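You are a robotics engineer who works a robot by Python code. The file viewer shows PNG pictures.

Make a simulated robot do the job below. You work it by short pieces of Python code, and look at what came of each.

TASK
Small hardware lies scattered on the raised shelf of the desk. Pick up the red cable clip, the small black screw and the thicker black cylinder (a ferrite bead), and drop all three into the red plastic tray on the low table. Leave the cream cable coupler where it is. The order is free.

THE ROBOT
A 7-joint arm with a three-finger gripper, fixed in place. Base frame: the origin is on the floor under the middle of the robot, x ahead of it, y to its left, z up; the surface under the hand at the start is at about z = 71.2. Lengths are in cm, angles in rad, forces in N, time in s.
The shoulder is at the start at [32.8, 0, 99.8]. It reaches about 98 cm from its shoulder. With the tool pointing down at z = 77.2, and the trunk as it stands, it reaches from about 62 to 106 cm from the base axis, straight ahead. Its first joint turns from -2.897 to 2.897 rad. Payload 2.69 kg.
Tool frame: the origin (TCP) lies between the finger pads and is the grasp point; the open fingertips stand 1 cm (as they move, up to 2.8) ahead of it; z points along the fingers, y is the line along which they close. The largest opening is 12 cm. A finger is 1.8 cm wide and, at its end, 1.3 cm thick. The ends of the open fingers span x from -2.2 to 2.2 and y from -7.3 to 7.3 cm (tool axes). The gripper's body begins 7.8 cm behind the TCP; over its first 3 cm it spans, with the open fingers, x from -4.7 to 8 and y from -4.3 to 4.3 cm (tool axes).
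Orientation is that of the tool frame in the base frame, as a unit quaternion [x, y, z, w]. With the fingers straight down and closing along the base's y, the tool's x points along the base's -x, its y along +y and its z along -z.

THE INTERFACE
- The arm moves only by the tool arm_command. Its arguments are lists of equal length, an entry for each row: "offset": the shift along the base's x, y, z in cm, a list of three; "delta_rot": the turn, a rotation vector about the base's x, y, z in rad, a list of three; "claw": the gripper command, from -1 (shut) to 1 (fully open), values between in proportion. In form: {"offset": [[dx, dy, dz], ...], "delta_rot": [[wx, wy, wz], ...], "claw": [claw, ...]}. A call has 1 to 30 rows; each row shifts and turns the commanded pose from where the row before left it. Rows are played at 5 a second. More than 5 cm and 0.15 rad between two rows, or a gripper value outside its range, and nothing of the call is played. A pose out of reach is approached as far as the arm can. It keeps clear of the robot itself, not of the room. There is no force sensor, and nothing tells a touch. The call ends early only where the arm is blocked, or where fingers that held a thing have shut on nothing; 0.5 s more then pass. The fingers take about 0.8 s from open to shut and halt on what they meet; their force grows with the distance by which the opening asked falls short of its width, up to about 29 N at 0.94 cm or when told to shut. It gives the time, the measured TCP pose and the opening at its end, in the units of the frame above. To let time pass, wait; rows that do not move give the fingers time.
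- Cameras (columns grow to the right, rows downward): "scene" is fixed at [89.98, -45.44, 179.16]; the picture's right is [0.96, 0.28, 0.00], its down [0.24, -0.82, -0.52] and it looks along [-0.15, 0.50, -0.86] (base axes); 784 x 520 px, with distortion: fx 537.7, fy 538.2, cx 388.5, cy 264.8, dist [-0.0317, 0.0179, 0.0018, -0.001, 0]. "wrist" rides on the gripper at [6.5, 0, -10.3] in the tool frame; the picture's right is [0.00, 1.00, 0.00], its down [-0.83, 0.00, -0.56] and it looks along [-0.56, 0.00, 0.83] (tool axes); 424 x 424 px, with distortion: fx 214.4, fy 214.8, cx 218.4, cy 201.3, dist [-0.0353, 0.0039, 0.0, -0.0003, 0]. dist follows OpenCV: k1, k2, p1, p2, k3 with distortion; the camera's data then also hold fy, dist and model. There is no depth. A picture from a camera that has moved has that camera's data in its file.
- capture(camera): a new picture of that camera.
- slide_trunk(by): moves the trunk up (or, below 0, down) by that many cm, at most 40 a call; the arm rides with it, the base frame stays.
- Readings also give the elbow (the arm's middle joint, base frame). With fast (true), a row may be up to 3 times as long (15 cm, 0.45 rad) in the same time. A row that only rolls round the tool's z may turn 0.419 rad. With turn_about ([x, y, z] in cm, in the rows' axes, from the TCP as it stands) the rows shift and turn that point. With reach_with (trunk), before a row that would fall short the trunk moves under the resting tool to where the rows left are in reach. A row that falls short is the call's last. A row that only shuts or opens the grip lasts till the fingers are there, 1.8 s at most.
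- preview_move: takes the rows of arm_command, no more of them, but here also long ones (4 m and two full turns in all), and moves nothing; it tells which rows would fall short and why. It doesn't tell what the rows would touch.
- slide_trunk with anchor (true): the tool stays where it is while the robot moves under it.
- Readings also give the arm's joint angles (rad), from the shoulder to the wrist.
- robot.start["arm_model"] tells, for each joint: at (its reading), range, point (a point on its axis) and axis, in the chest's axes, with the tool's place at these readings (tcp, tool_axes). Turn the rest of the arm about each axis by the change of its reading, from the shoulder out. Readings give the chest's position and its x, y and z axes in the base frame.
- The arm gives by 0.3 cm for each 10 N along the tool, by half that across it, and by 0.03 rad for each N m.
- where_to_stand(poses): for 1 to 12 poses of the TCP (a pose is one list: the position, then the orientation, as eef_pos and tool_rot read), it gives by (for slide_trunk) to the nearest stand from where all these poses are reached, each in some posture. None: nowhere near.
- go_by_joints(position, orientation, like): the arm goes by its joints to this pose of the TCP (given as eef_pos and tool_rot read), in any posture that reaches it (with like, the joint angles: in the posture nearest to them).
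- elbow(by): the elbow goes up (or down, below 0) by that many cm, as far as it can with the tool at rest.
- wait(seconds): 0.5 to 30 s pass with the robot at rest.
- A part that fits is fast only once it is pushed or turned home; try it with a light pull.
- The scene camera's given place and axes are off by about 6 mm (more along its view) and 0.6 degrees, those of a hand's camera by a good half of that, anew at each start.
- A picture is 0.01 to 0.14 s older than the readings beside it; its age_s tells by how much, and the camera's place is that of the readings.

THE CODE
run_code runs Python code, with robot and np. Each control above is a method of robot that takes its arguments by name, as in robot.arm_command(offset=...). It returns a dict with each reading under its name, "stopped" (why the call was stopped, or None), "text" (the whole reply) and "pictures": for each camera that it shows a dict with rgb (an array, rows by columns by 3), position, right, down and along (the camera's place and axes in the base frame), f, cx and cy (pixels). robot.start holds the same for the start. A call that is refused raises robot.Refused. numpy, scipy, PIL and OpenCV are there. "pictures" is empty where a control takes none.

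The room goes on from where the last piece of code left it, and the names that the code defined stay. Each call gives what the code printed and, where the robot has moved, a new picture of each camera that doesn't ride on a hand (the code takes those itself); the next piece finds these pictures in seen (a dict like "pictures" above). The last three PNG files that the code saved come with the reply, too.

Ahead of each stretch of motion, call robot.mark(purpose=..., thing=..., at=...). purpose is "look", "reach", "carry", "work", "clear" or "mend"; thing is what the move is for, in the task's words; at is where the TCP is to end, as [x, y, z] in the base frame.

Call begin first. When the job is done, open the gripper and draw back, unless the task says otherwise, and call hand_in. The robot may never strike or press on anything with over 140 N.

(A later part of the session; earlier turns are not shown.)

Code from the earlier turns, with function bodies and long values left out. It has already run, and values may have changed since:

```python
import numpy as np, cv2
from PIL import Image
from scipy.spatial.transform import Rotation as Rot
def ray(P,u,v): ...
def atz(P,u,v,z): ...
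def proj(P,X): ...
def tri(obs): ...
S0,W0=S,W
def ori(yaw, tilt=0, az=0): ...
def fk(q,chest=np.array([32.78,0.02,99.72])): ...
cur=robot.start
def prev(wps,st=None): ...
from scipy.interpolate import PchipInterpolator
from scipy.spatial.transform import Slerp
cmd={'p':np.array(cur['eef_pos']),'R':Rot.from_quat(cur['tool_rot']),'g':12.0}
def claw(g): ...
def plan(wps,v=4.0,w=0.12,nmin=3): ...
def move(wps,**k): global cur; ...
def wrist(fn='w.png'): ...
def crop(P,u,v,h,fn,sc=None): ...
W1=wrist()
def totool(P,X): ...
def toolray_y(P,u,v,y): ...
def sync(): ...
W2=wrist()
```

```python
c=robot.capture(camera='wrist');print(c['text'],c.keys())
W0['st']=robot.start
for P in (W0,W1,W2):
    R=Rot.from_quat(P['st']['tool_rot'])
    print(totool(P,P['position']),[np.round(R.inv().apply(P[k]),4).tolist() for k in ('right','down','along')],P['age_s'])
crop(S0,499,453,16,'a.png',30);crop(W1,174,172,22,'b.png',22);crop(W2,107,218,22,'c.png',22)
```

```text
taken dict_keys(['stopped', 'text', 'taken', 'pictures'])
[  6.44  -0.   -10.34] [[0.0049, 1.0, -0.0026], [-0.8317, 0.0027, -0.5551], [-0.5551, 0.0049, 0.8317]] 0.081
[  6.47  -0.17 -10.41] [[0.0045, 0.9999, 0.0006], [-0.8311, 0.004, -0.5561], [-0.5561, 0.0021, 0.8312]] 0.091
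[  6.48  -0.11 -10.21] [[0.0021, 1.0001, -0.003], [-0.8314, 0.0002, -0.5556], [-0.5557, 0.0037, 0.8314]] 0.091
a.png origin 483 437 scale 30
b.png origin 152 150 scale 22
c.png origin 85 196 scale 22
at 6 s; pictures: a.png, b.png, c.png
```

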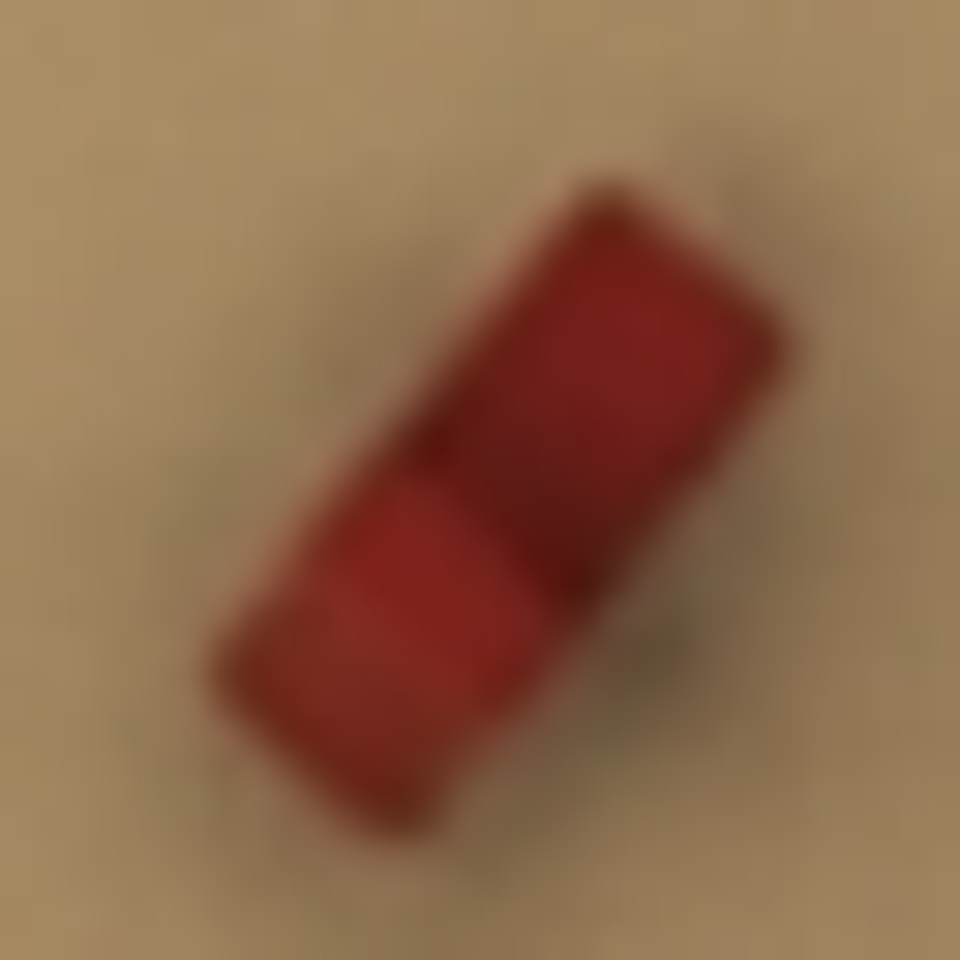

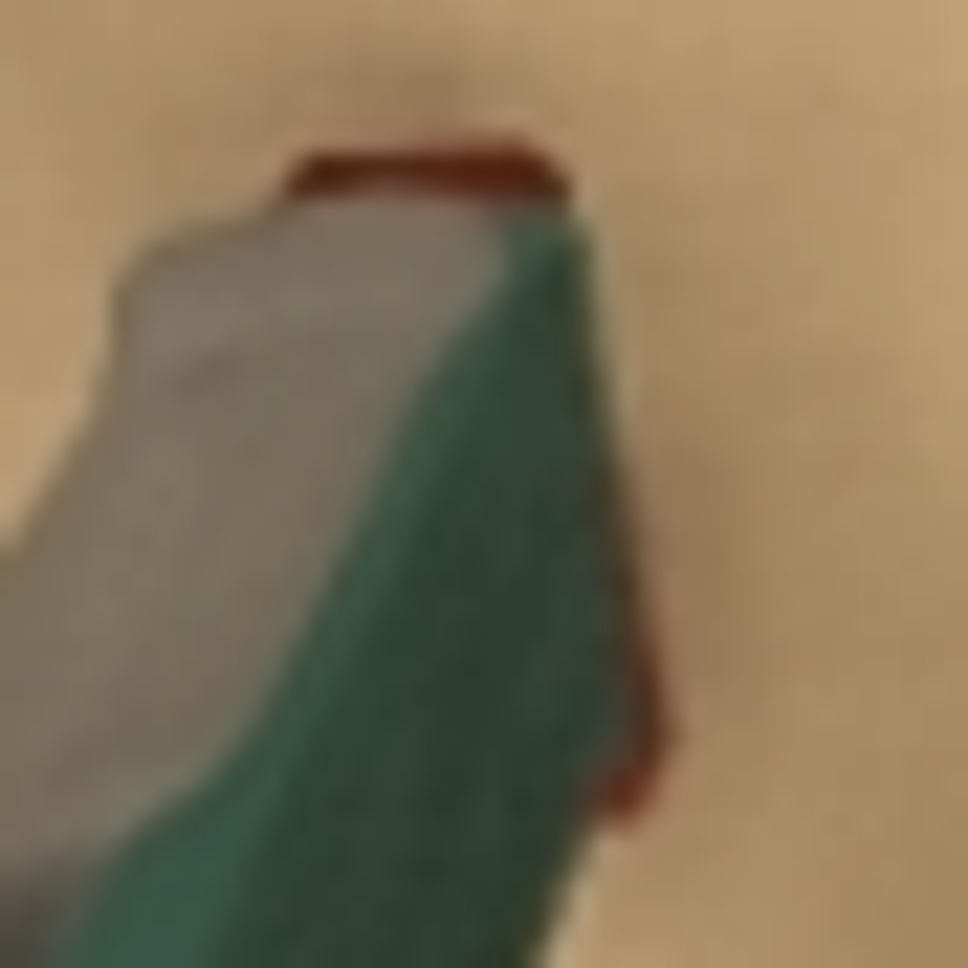

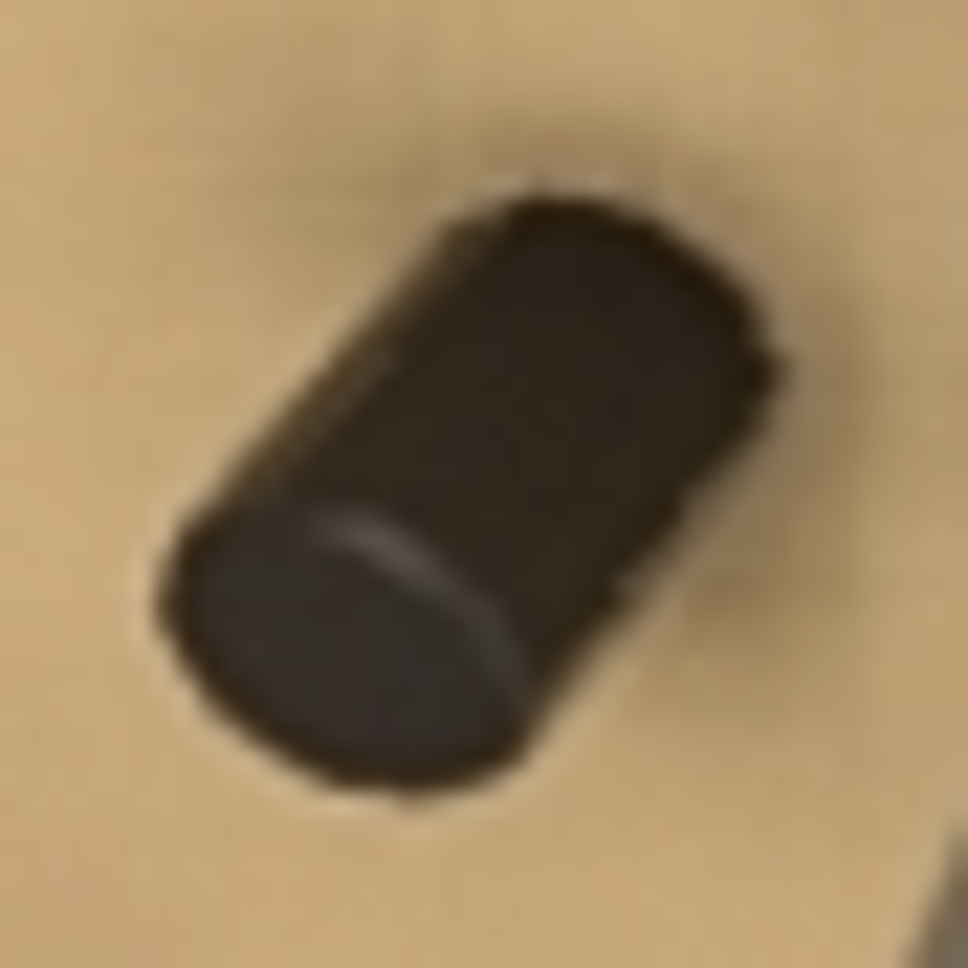

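```python
from scipy.optimize import least_squares
cmd['p']=np.array([100.93,-22.8,97.84])
PICS={'S0':S0,'W0':W0,'W1':W1,'W2':W2}
OBS={'clip_near':{'W1':(170.8,156.2),'W2':(221.75,131.75)},
'clip_fr':{'W1':(182.2,186.3),'W2':(225.4,174.4),'S0':(502.5,441.8)},
'clip_fl':{'W2':(209.75,172.75),'S0':(509.7,447.7)},
'bead_top':{'W1':(100.5,238.4),'W2':(100.3,225.05),'S0':(589.3,460.9)},
'bead_bot':{'W1':(109.5,226),'W2':(112.2,210.3),'S0':(585.1,463.9)},
'screw':{'W1':(224.05,299.2),'S0':(565.4,333.5)},
'plug2':{'S0':(347.2,389.5),'W0':(262.3,199.5),'W1':(388.3,76.2)},
'plug1':{'S0':(323.3,351.3),'W0':(290.3,175.7)},
'deskc':{'S0':(288,263),'W0':(380.5,113.8)}}
# finger pad tip corners: pixel, tool x, tool y
FING=[((158+238/8-.5,110+392/8-.5),0.85,-1.99),((158+256/8-.5,110+583/8-.5),-0.85,-1.99),
((158+743/8-.5,110+240/8-.5),2.15,1.99),((158+724/8-.5,110+442/8-.5),0.45,1.99),((158+718/8-.5,110+538/8-.5),-0.45,1.99),((158+703/8-.5,110+708/8-.5),-2.15,1.99)]
def corr(P,e):
    M=np.stack([P['right'],P['down'],P['along']],1);M2=M@Rot.from_rotvec(e[3:6]).as_matrix()
    Q=dict(P);Q.update(position=np.array(P['position'])+M@e[:3],right=M2[:,0],down=M2[:,1],along=M2[:,2]);return Q
WT=dict(W0);WT.update(position=np.array([6.47,0,-10.32]),right=np.array([0,1.,0]),down=np.array([-.8314,0,-.5556]),along=np.array([-.5556,0,.8314]))
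def ba(extra=None):
    global ES,EW,PT,CP
    names=list(OBS);wn=[k for k in PICS if k[0]=='W']
    X0=np.array([tri([(PICS[k],*uv) for k,uv in OBS[n].items()])[0] for n in names])
    def un(x):
        es,ew=x[:6],x[6:12];en=x[12:12+6*len(wn)].reshape(-1,6);X=dict(zip(names,x[12+6*len(wn):].reshape(-1,3)))
        C={k:corr(PICS[k],es if k[0]=='S' else ew+en[wn.index(k)]) for k in PICS};return es,ew,en,X,C
    def f(x):
        es,ew,en,X,C=un(x)
        r=[es/np.array([.4,.4,.7,.007,.007,.007]),ew/np.array([.22,.22,.35,.004,.004,.004]),(en/np.array([.06,.06,.06,.002,.002,.002])).ravel()]
        for n in names:
            for k,uv in OBS[n].items(): r.append((proj(C[k],X[n])[0]-uv)/0.6)
        T=corr(WT,ew)
        for uv,tx,ty in FING: r.append((proj(T,[tx,ty,2.75])[0]-uv)/1.2)
        r.append([(X['plug2'][2]-71.9)/.4,(X['plug1'][2]-71.9)/.4,(X['deskc'][2]-71.2)/.4,(X['clip_near'][2]-X['bead_bot'][2])/.1,(X['screw'][2]-X['bead_bot'][2]-.25)/.15,(X['clip_fr'][2]-X['clip_fl'][2])/.05,(X['clip_fr'][2]-X['clip_near'][2]-.3)/.15])
        r.append((X['bead_top']-X['bead_bot'])[:2]/.05)
        if extra: r.append(extra(X))
        return np.concatenate(r)
    s=least_squares(f,np.r_[np.zeros(12+6*len(wn)),X0.ravel()],loss='soft_l1',x_scale='jac')
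    ES,EW,en,PT,CP=un(s.x);sd=np.sqrt(np.diag(np.linalg.inv(s.jac.T@s.jac)))[12+6*len(wn):].reshape(-1,3)
    print('cost',s.cost,len(s.fun),'max',np.abs(s.fun).max());print('ES',ES[:3],np.degrees(ES[3:]),'EW',EW[:3],np.degrees(EW[3:]))
    for n,d in zip(names,sd):print(n,PT[n],d,{k:(proj(CP[k],PT[n])[0]-uv).round(1).tolist() for k,uv in OBS[n].items()})
    T=corr(WT,EW);print([(proj(T,[tx,ty,2.75])[0]-uv).round(1).tolist() for uv,tx,ty in FING])
ba()
d=(PT['clip_fr']+PT['clip_fl'])/2-PT['clip_near'];print(np.degrees(np.arctan2(d[1],d[0])),np.linalg.norm(d),np.linalg.norm(PT['clip_fr']-PT['clip_fl']))
```

```text
cost 5.61110745071396 95 max 1.5896840813290964
ES [ 0.08 -0.07 -1.11] [ 0.41 -0.12  0.31] EW [0.04 0.12 0.08] [-0.14 -0.06  0.08]
clip_near [100.74 -24.12  90.66] [0.11 0.12 0.3 ] {'W1': [-0.1, -0.2], 'W2': [0.1, 0.1]}
clip_fr [101.74 -20.61  91.01] [0.13 0.15 0.32] {'W1': [0.1, -0.0], 'W2': [-0.0, -0.2], 'S0': [0.2, -0.2]}
clip_fl [103.01 -21.22  91.01] [0.14 0.15 0.32] {'W2': [-0.0, -0.1], 'S0': [0.1, -0.2]}
bead_top [115.03 -20.4   93.06] [0.25 0.16 0.28] {'W1': [0.1, -0.2], 'W2': [-0.0, 0.2], 'S0': [0.1, 0.1]}
bead_bot [115.04 -20.4   90.64] [0.25 0.16 0.3 ] {'W1': [0.1, -0.0], 'W2': [-0.1, 0.4], 'S0': [-0.4, 0.3]}
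screw [109.39   1.47  90.9 ] [0.21 0.34 0.32] {'W1': [0.1, -0.0], 'S0': [0.1, 0.1]}
plug2 [ 71.45 -13.69  71.91] [0.19 0.16 0.25] {'S0': [0.1, 0.3], 'W0': [0.0, -0.1], 'W1': [0.1, 0.1]}
plug1 [63.75 -6.97 71.82] [0.23 0.22 0.29] {'S0': [-0.0, -0.2], 'W0': [-0.2, 0.0]}
deskc [47.62 12.32 70.79] [0.26 0.36 0.46] {'S0': [-0.3, -0.2], 'W0': [-0.1, 0.3]}
[[0.1, 0.6], [-0.1, -0.3], [-0.2, -0.3], [0.2, -0.1], [-0.1, 0.1], [0.1, -0.2]]
63.0691795541574 3.618477997554326 1.402444516145405
at 6 s; pictures: none, as the robot has not moved
```

```python
def tcp_of(tip,R,tx=0): return np.array(tip,float)-R.apply([tx,0,2.8])
def grip(g,n=1):
    global cur
    cur=robot.arm_command(offset=[[0,0,0]]*n,delta_rot=[[0,0,0]]*n,claw=[claw(g)]*n);cmd['g']=g
    print(cur['text'].replace('\n',' | '),cur['stopped']);print('err',np.array(cur['eef_pos'])-cmd['p'])
Rg=ori(64,3,-24);pg=tcp_of([101.32,-23.01,90.87],Rg)
robot.mark(purpose='reach',thing='red cable clip',at=pg.tolist())
move([(pg,Rg,3.4)],v=1.8)
W3=wrist('a.png')
grip(0)
W4=wrist()
```

```text
5 rows time: 7.2 | eef_pos: [101.15, -23.01, 93.82] | tool_rot: [-0.531, 0.847, -0.022, 0.016] | finger_gap: 3.45 | joint angles: [0.323, 1.031, 0.0, 0.623, 0.0, 1.433, -1.443] | elbow: [66.95, -11.25, 116.77] | joints allow a turn about the tool's z of: [4.712, -1.571] | trunk travel left (down, up): [-29.4, 29.2] | chest position: [32.84, -0.02, 99.62] | chest axes: [[1.0, 0.0, -0.0013], [0.0, 1.0, 0.0002], [0.0013, -0.0002, 1.0]]
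err [-0.04 -0.06  0.15] [ 0.05 -0.15  0.17] None
time: 7.7 | eef_pos: [101.12, -22.94, 93.71] | tool_rot: [-0.532, 0.847, -0.02, 0.016] | finger_gap: 1.43 | joint angles: [0.323, 1.035, -0.002, 0.618, 0.0, 1.436, -1.443] | elbow: [66.59, -11.44, 116.39] | joints allow a turn about the tool's z of: [4.712, -1.571] | trunk travel left (down, up): [-29.4, 29.2] | chest position: [32.84, -0.02, 99.62] | chest axes: [[1.0, 0.0, -0.0013], [0.0, 1.0, 0.0002], [0.0013, -0.0002, 1.0]] None
err [-0.07  0.01  0.04]
at 8 s; pictures: scene, a.png, w.png
```

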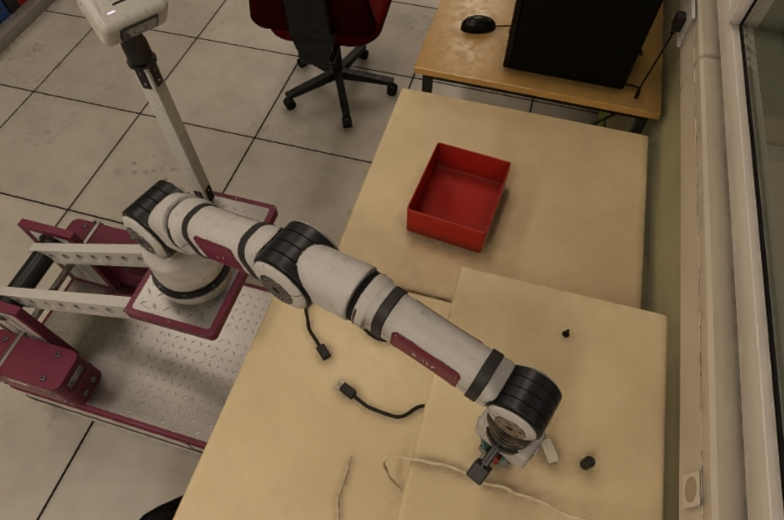

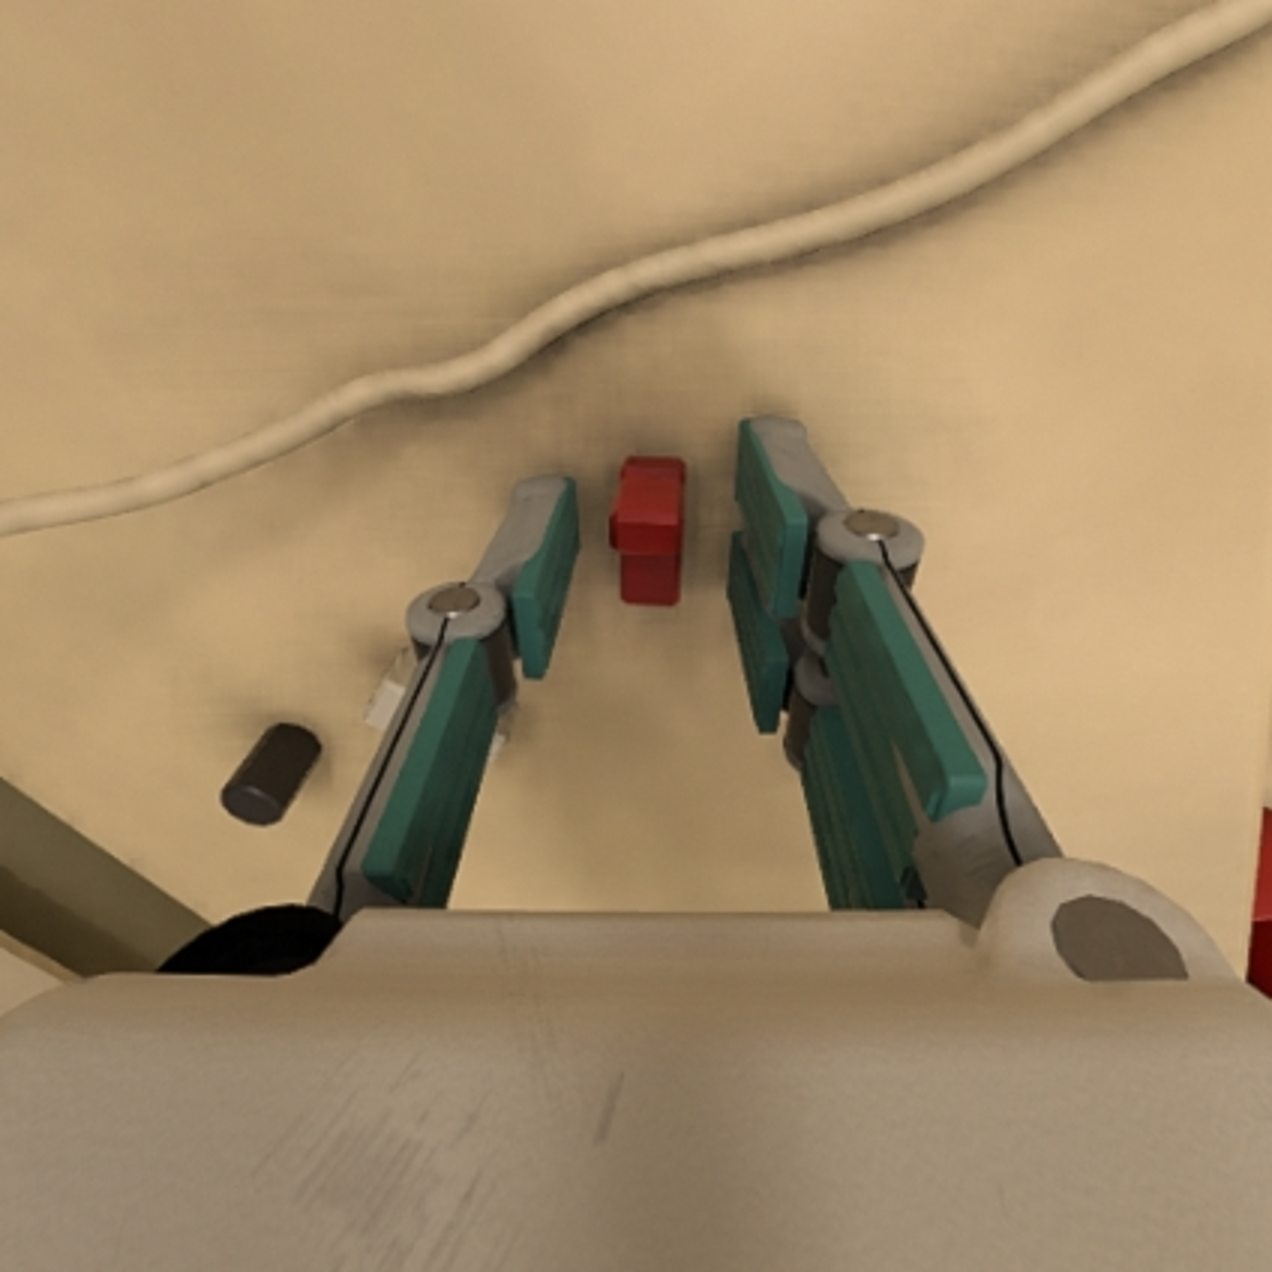

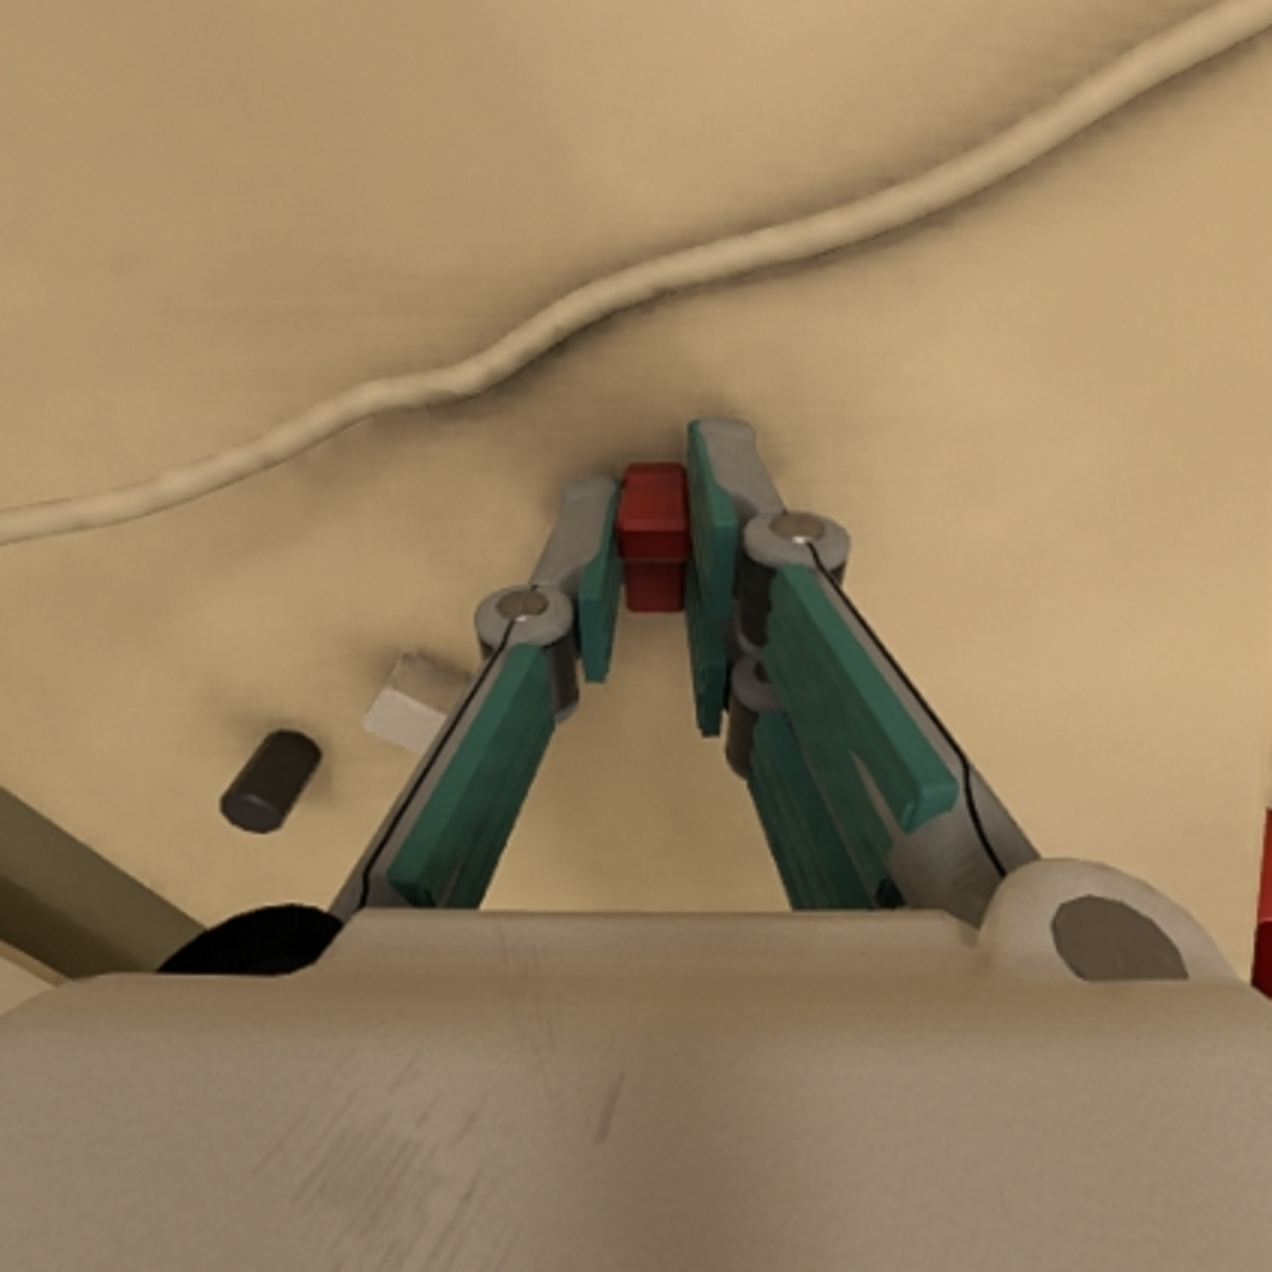

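```python
t3=lambda u,v:(u/3-.5,v/3-.5)
PICS['W4']=W4
OBS['bead_top']['W4']=t3(251,810);OBS['bead_bot']['W4']=t3(294,750)
OBS['tray_b']={'S0':(406.8,229.3),'W1':t3(1219,730),'W2':t3(1212,806)}
OBS['tray_r']={'S0':(407.3,207.7),'W2':t3(1274,897)}
ba()
zr=PT['tray_r'][2]
TR=np.array([atz(CP['S0'],*p,zr) for p in [(407.5,208),(486.5,232.5),(510.5,162.5),(439,143)]]);print(TR,TR.mean(0))
print('shelf corner',atz(CP['S0'],462,268,90.65))
```

```text
cost 6.828647497240867 115 max 1.5857614501517943
ES [ 0.09 -0.07 -1.11] [ 0.41 -0.12  0.32] EW [0.04 0.11 0.07] [-0.16 -0.06  0.07]
clip_near [100.74 -24.13  90.68] [0.11 0.11 0.28] {'W1': [-0.1, -0.2], 'W2': [0.1, 0.1]}
clip_fr [101.74 -20.61  91.03] [0.12 0.15 0.3 ] {'W1': [0.1, -0.0], 'W2': [-0.0, -0.2], 'S0': [0.2, -0.2]}
clip_fl [103.   -21.22  91.03] [0.14 0.15 0.3 ] {'W2': [-0.0, -0.1], 'S0': [0.1, -0.2]}
bead_top [115.04 -20.4   93.03] [0.23 0.15 0.25] {'W1': [0.2, -0.4], 'W2': [0.0, -0.0], 'S0': [0.1, 0.1], 'W4': [0.0, 0.3]}
bead_bot [115.04 -20.39  90.66] [0.23 0.15 0.27] {'W1': [0.1, 0.1], 'W2': [-0.2, 0.6], 'S0': [-0.4, 0.2], 'W4': [-0.0, -0.4]}
screw [109.39   1.46  90.92] [0.2  0.32 0.29] {'W1': [0.1, 0.0], 'S0': [0.1, 0.1]}
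plug2 [ 71.45 -13.69  71.9 ] [0.18 0.15 0.25] {'S0': [0.1, 0.4], 'W0': [0.0, -0.1], 'W1': [0.2, 0.2]}
plug1 [63.75 -6.96 71.83] [0.22 0.2  0.29] {'S0': [0.0, -0.2], 'W0': [-0.2, 0.0]}
deskc [47.62 12.33 70.79] [0.26 0.33 0.45] {'S0': [-0.3, -0.2], 'W0': [-0.1, 0.3]}
tray_b [72.   31.35 68.28] [0.34 0.66 0.64] {'S0': [-0.3, 0.1], 'W1': [-0.1, -0.1], 'W2': [-0.1, 0.3]}
tray_r [71.94 31.92 76.56] [0.35 0.63 0.55] {'S0': [0.3, -0.1], 'W2': [0.2, -0.2]}
[[0.1, 0.6], [-0.1, -0.3], [-0.2, -0.3], [0.2, -0.1], [-0.1, 0.1], [0.1, -0.2]]
[[71.93 31.8  76.56]
 [91.66 29.97 76.56]
 [93.53 53.31 76.56]
 [74.31 54.86 76.56]] [82.86 42.48 76.56]
shelf corner [88.44 10.02 90.65]
at 8 s; pictures: none, as the robot has not moved
```

```python
robot.mark(purpose='carry',thing='red cable clip',at=[81.5,44.5,74.0])
move([([100.0,-22.0,98.0],ori(64,4,-20),0),([95,2,99.5],ori(61,2,0),0),([86.5,30,95],ori(57),0),([81.8,43.5,84],ori(55),0),([81.5,44.5,74.0],ori(55),0)])
W5=wrist()
```

```text
24 rows time: 13.6 | eef_pos: [81.38, 44.31, 74.05] | tool_rot: [-0.464, 0.886, 0.0, 0.002] | finger_gap: 1.41 | joint angles: [-0.717, 1.042, 0.044, 1.19, -0.049, 0.908, -0.195] | elbow: [59.3, 23.62, 116.4] | joints allow a turn about the tool's z of: [3.665, -3.316] | trunk travel left (down, up): [-29.4, 29.2] | chest position: [32.92, 0.02, 99.54] | chest axes: [[1.0, 0.0, -0.0012], [0.0, 1.0, -0.0011], [0.0012, 0.0011, 1.0]]
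err [-0.12 -0.19  0.05] [ 0.11 -0.2   0.28] None
at 14 s; pictures: scene, w.png
```

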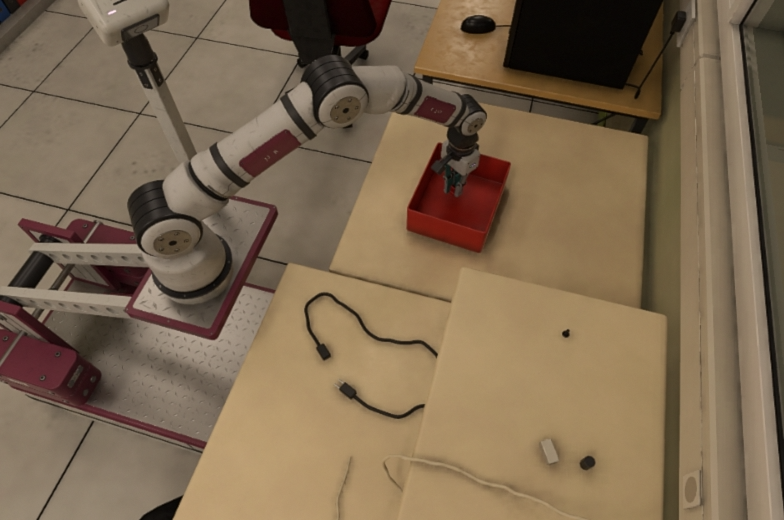

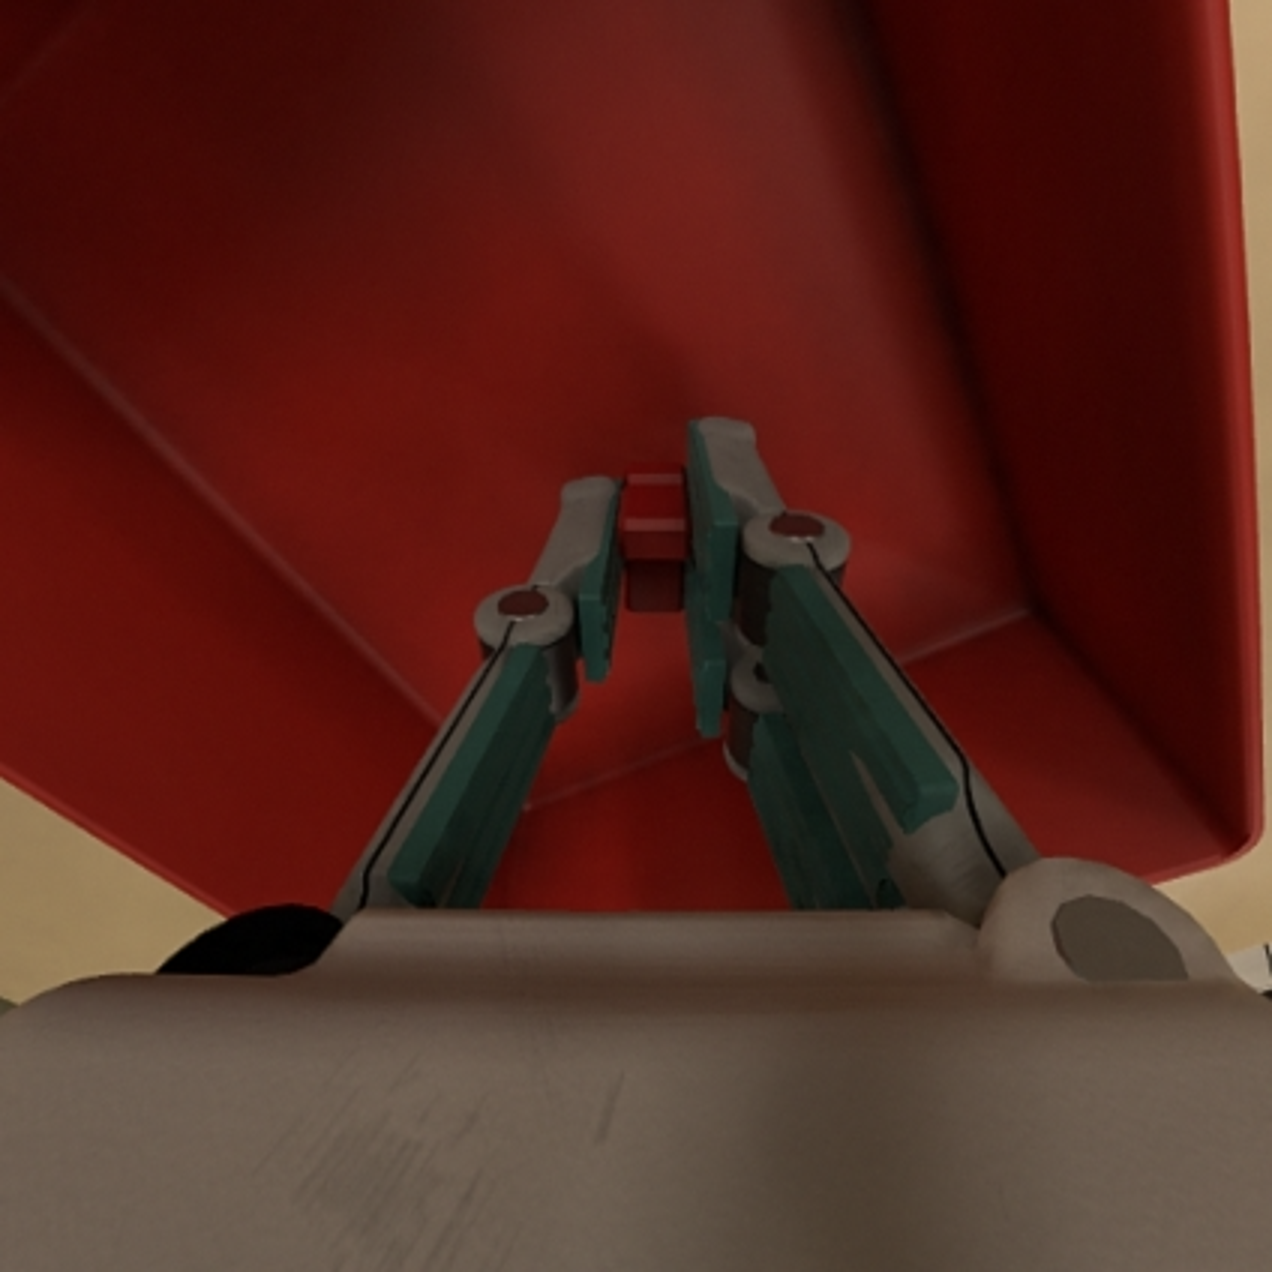

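```python
robot.mark(purpose='clear',thing='red cable clip',at=[81.5,44.5,74.0])
grip(4.2)
W6=wrist('a.png')
Rb=ori(-14,31,-14);pb=tcp_of([115.04,-20.4,90.66+0.87],Rb,1.0);pre=pb-6*Rb.apply([0,0,1]);print(pb,pre)
robot.mark(purpose='reach',thing='ferrite bead',at=pb.tolist())
move([([81.8,43.5,84],ori(52),4.2),([86.5,30,96],ori(35,7,20),4.2),([98,2,102.5],ori(6,20,0),4.2),([108.3,-16.5,102.5],ori(-12,30,-12),4.2),(pre,Rb,4.2)])
W7=wrist()
```

```text
time: 14.4 | eef_pos: [81.37, 44.28, 74.06] | tool_rot: [-0.464, 0.886, 0.0, 0.001] | finger_gap: 4.24 | joint angles: [-0.717, 1.042, 0.044, 1.189, -0.049, 0.911, -0.195] | elbow: [59.3, 23.62, 116.4] | joints allow a turn about the tool's z of: [3.665, -3.316] | trunk travel left (down, up): [-29.4, 29.2] | chest position: [32.93, 0.02, 99.54] | chest axes: [[1.0, 0.0, -0.0012], [0.0, 1.0, -0.0011], [0.0012, 0.0011, 1.0]] None
err [-0.13 -0.22  0.06]
[114.47 -20.26  94.45] [111.47 -19.51  99.59]
24 rows time: 20.3 | eef_pos: [111.45, -19.36, 99.44] | tool_rot: [0.115, 0.957, -0.032, 0.264] | finger_gap: 4.24 | joint angles: [0.154, 0.941, -0.248, 0.752, 0.253, 0.927, -0.105] | elbow: [66.32, -6.1, 119.92] | joints allow a turn about the tool's z of: [3.316, -3.142] | trunk travel left (down, up): [-29.4, 29.2] | chest position: [32.86, -0.05, 99.46] | chest axes: [[1.0, 0.0, -0.0014], [0.0, 1.0, 0.0001], [0.0014, -0.0001, 1.0]]
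err [-0.02  0.15 -0.15] [0.01 0.15 0.29] None
at 20 s; pictures: scene, a.png, w.png
```

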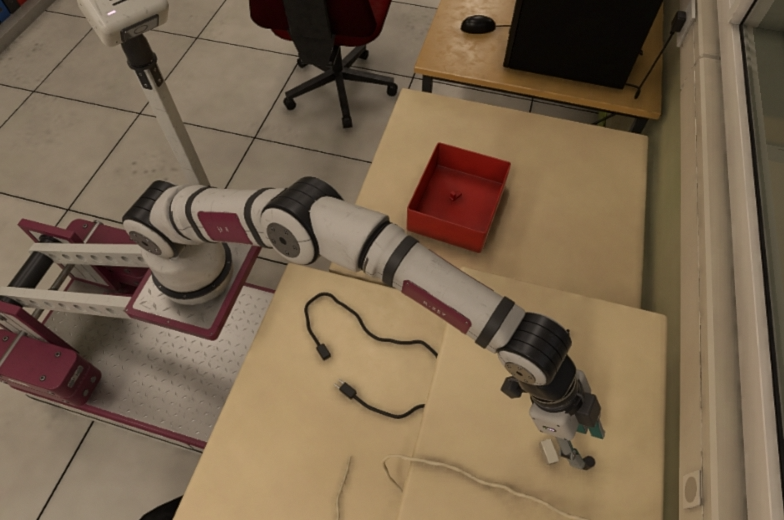

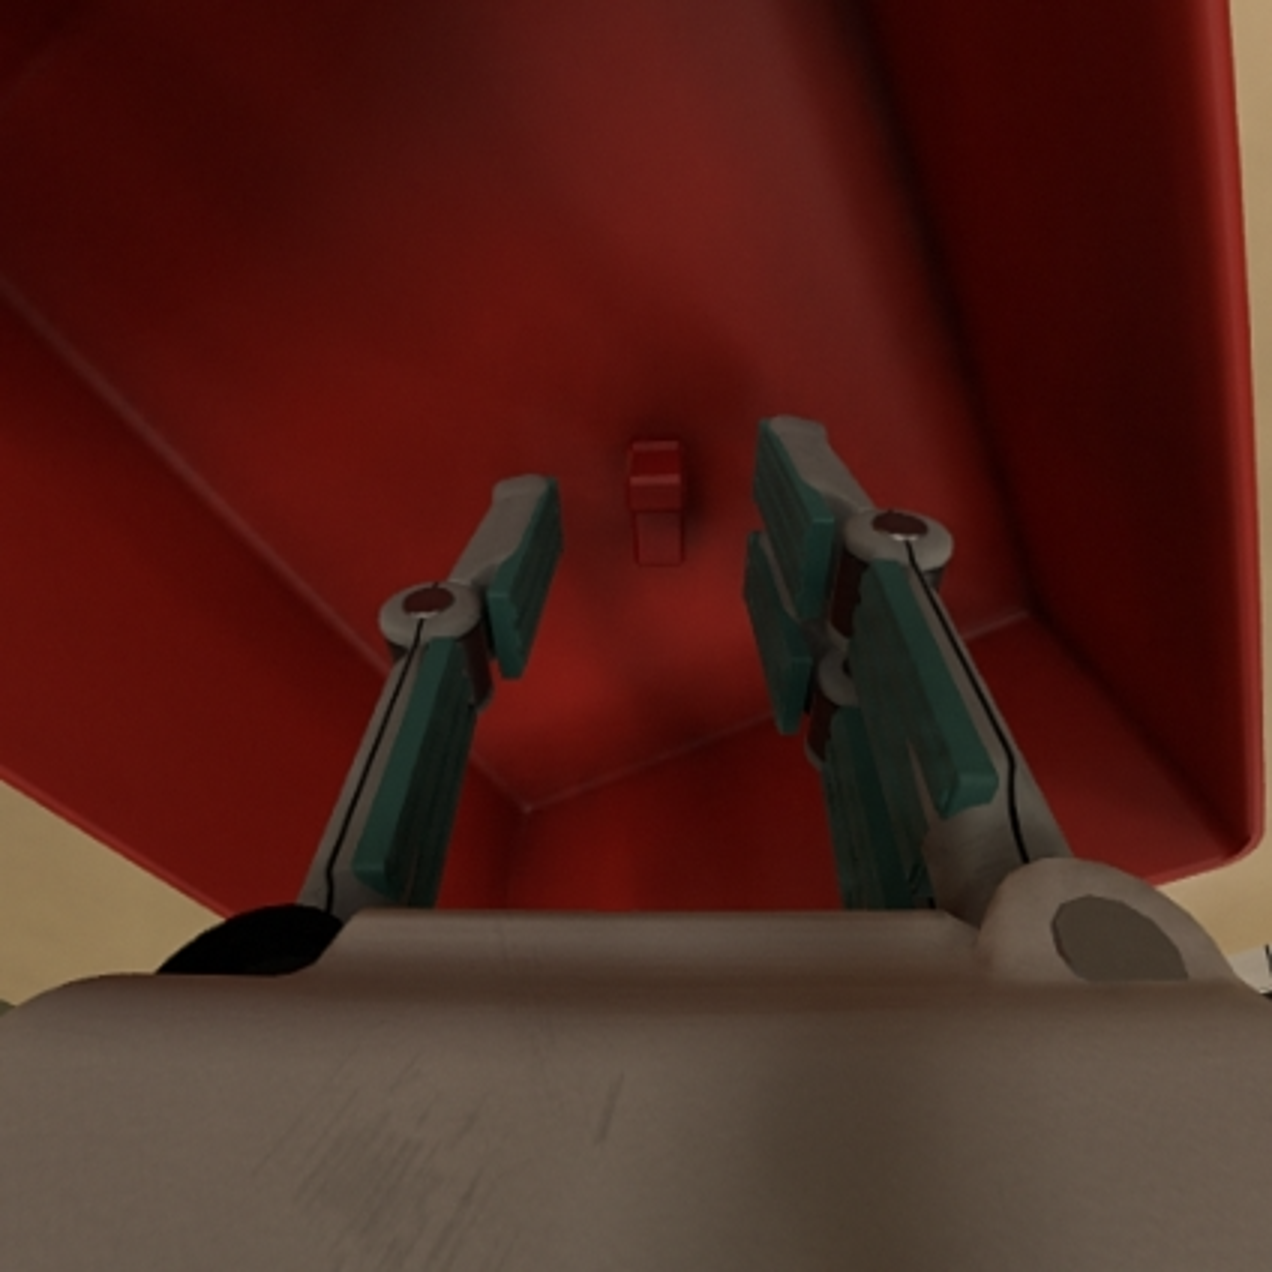

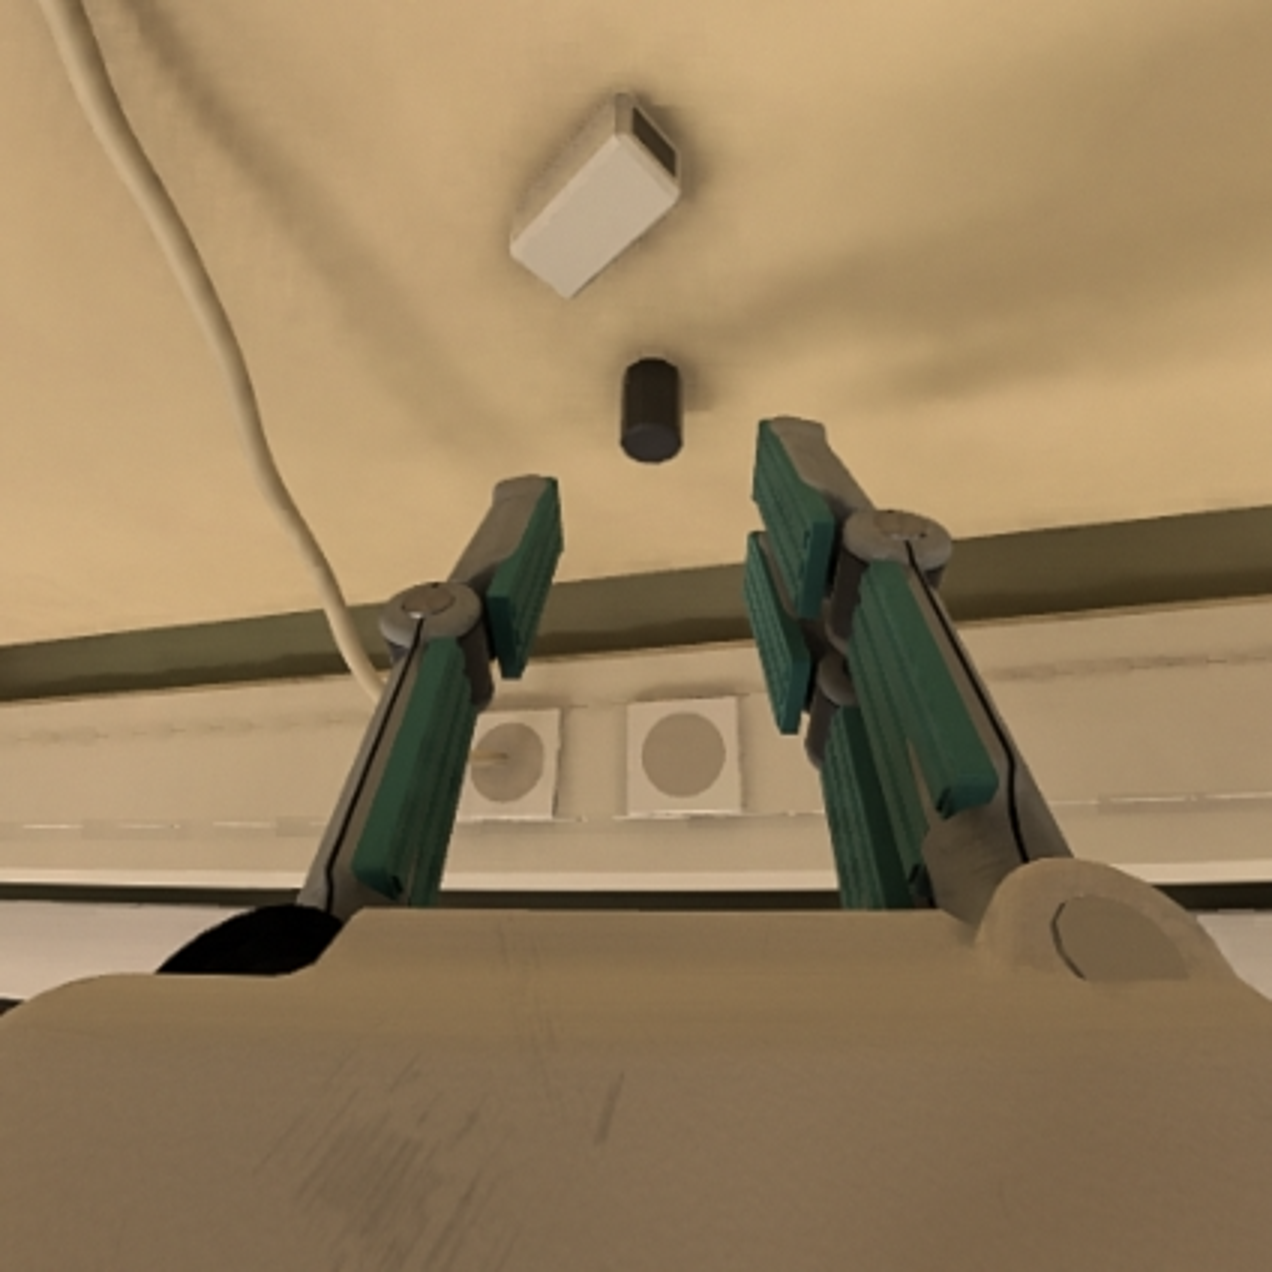

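```python
PICS['W7']=W7
print('pred',proj(corr(W7,EW),[PT['bead_top'],PT['bead_bot']])*3+1.5)
OBS['bead_top']['W7']=t3(651,443.5);OBS['bead_bot']['W7']=t3(651.5,378)
OBS['coup1']={'W7':t3(567,299),'W4':t3(362,729)}
PICS['W3']=W3
OBS['clip_near']['W3']=t3(654,457);OBS['clip_fr']['W3']=t3(680,605);OBS['clip_fl']['W3']=t3(621,603)
OBS['bead_top']['W3']=t3(252,804);OBS['bead_bot']['W3']=t3(294.5,743)
ba()
crop(W7,217,137,25,'a.png',20)
```

```text
pred [[647.77 433.76]
 [648.78 371.33]]
cost 9.729010008521259 145 max 1.887231403445753
ES [ 0.04 -0.13 -1.32] [ 0.42 -0.11  0.23] EW [ 0.03  0.12 -0.08] [-0.23 -0.1  -0.03]
clip_near [100.75 -24.13  90.83] [0.07 0.07 0.18] {'W1': [-0.1, -0.1], 'W2': [0.1, 0.2], 'W3': [0.0, -0.1]}
clip_fr [101.73 -20.61  91.22] [0.08 0.1  0.2 ] {'W1': [0.1, 0.1], 'W2': [0.1, -0.0], 'S0': [0.0, -0.3], 'W3': [-0.2, -0.2]}
clip_fl [103.02 -21.23  91.22] [0.09 0.1  0.21] {'W2': [-0.1, 0.0], 'S0': [0.0, -0.2], 'W3': [0.1, -0.1]}
bead_top [115.11 -20.38  93.18] [0.13 0.07 0.15] {'W1': [0.2, -0.3], 'W2': [-0.0, -0.1], 'S0': [0.2, 0.1], 'W4': [-0.0, 0.5], 'W7': [-0.1, -0.6], 'W3': [-0.1, 0.2]}
bead_bot [115.1  -20.37  90.8 ] [0.13 0.07 0.16] {'W1': [0.1, 0.1], 'W2': [-0.2, 0.5], 'S0': [-0.3, 0.2], 'W4': [0.0, -0.3], 'W7': [0.0, 0.2], 'W3': [0.0, -0.0]}
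screw [109.4    1.51  91.07] [0.16 0.22 0.21] {'W1': [0.1, -0.1], 'S0': [0.1, 0.0]}
plug2 [ 71.46 -13.7   71.95] [0.19 0.15 0.25] {'S0': [0.1, 0.4], 'W0': [0.0, -0.1], 'W1': [0.2, 0.2]}
plug1 [63.74 -6.97 71.87] [0.22 0.19 0.29] {'S0': [0.0, -0.2], 'W0': [-0.2, -0.0]}
deskc [47.56 12.33 70.8 ] [0.25 0.31 0.43] {'S0': [-0.3, -0.1], 'W0': [-0.0, 0.3]}
tray_b [71.97 31.36 68.41] [0.32 0.62 0.62] {'S0': [-0.3, 0.1], 'W1': [-0.1, -0.0], 'W2': [-0.1, 0.3]}
tray_r [71.9  31.92 76.71] [0.33 0.59 0.54] {'S0': [0.4, -0.1], 'W2': [0.2, -0.2]}
coup1 [110.59 -21.27  92.45] [0.11 0.07 0.15] {'W7': [0.0, -0.0], 'W4': [-0.0, 0.0]}
[[0.8, 0.7], [0.4, -0.4], [-0.2, 0.1], [0.1, 0.1], [-0.1, 0.1], [0.0, -0.5]]
a.png origin 192 112 scale 20
at 20 s; pictures: a.png
```

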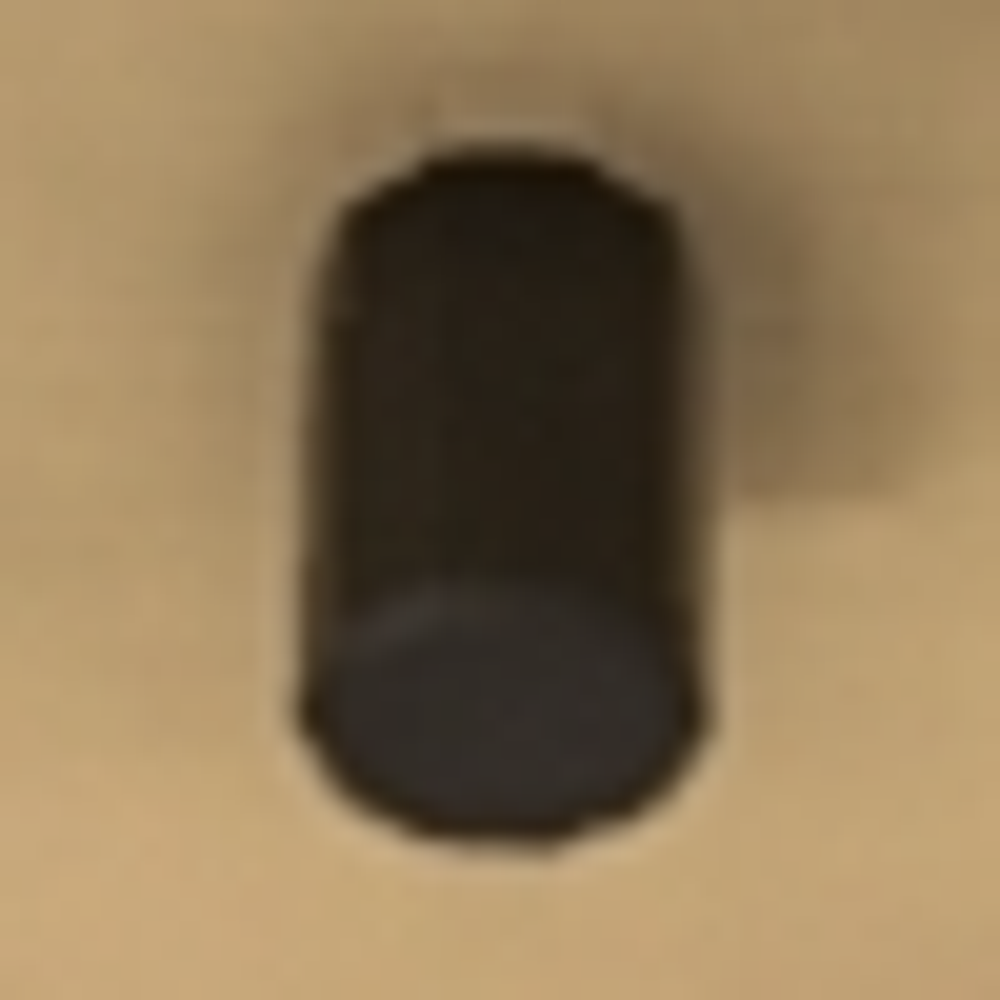

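```python
pb=tcp_of([115.11,-20.42,90.8+0.9],Rb,1.0)
robot.mark(purpose='reach',thing='ferrite bead',at=pb.tolist())
move([(pb,Rb,3.6)],v=1.8)
W8=wrist();crop(W8,218,175,50,'a.png')
R=Rot.from_quat(cur['tool_rot'])
for k in ('bead_bot','bead_top'):print(k,totool(W8,PT[k]),proj(corr(W8,EW),PT[k])*3+1.5)
```

```text
6 rows time: 21.9 | eef_pos: [114.34, -20.15, 94.52] | tool_rot: [0.119, 0.956, -0.032, 0.266] | finger_gap: 3.63 | joint angles: [0.178, 1.108, -0.244, 0.55, 0.257, 0.953, -0.072] | elbow: [68.65, -7.65, 114.04] | joints allow a turn about the tool's z of: [3.142, -3.142] | trunk travel left (down, up): [-29.4, 29.2] | chest position: [32.86, -0.05, 99.46] | chest axes: [[1.0, 0.0, -0.0014], [0.0, 1.0, 0.0002], [0.0014, -0.0002, 1.0]]
err [-0.2   0.13 -0.1 ] [ 0.1  -0.11 -0.16] None
a.png origin 168 125 scale 10
bead_bot [ 1.24 -0.04  3.59] [[654.53 443.23]]
bead_top [ 0.01 -0.04  1.56] [[653.88 534.54]]
at 22 s; pictures: scene, w.png, a.png
```

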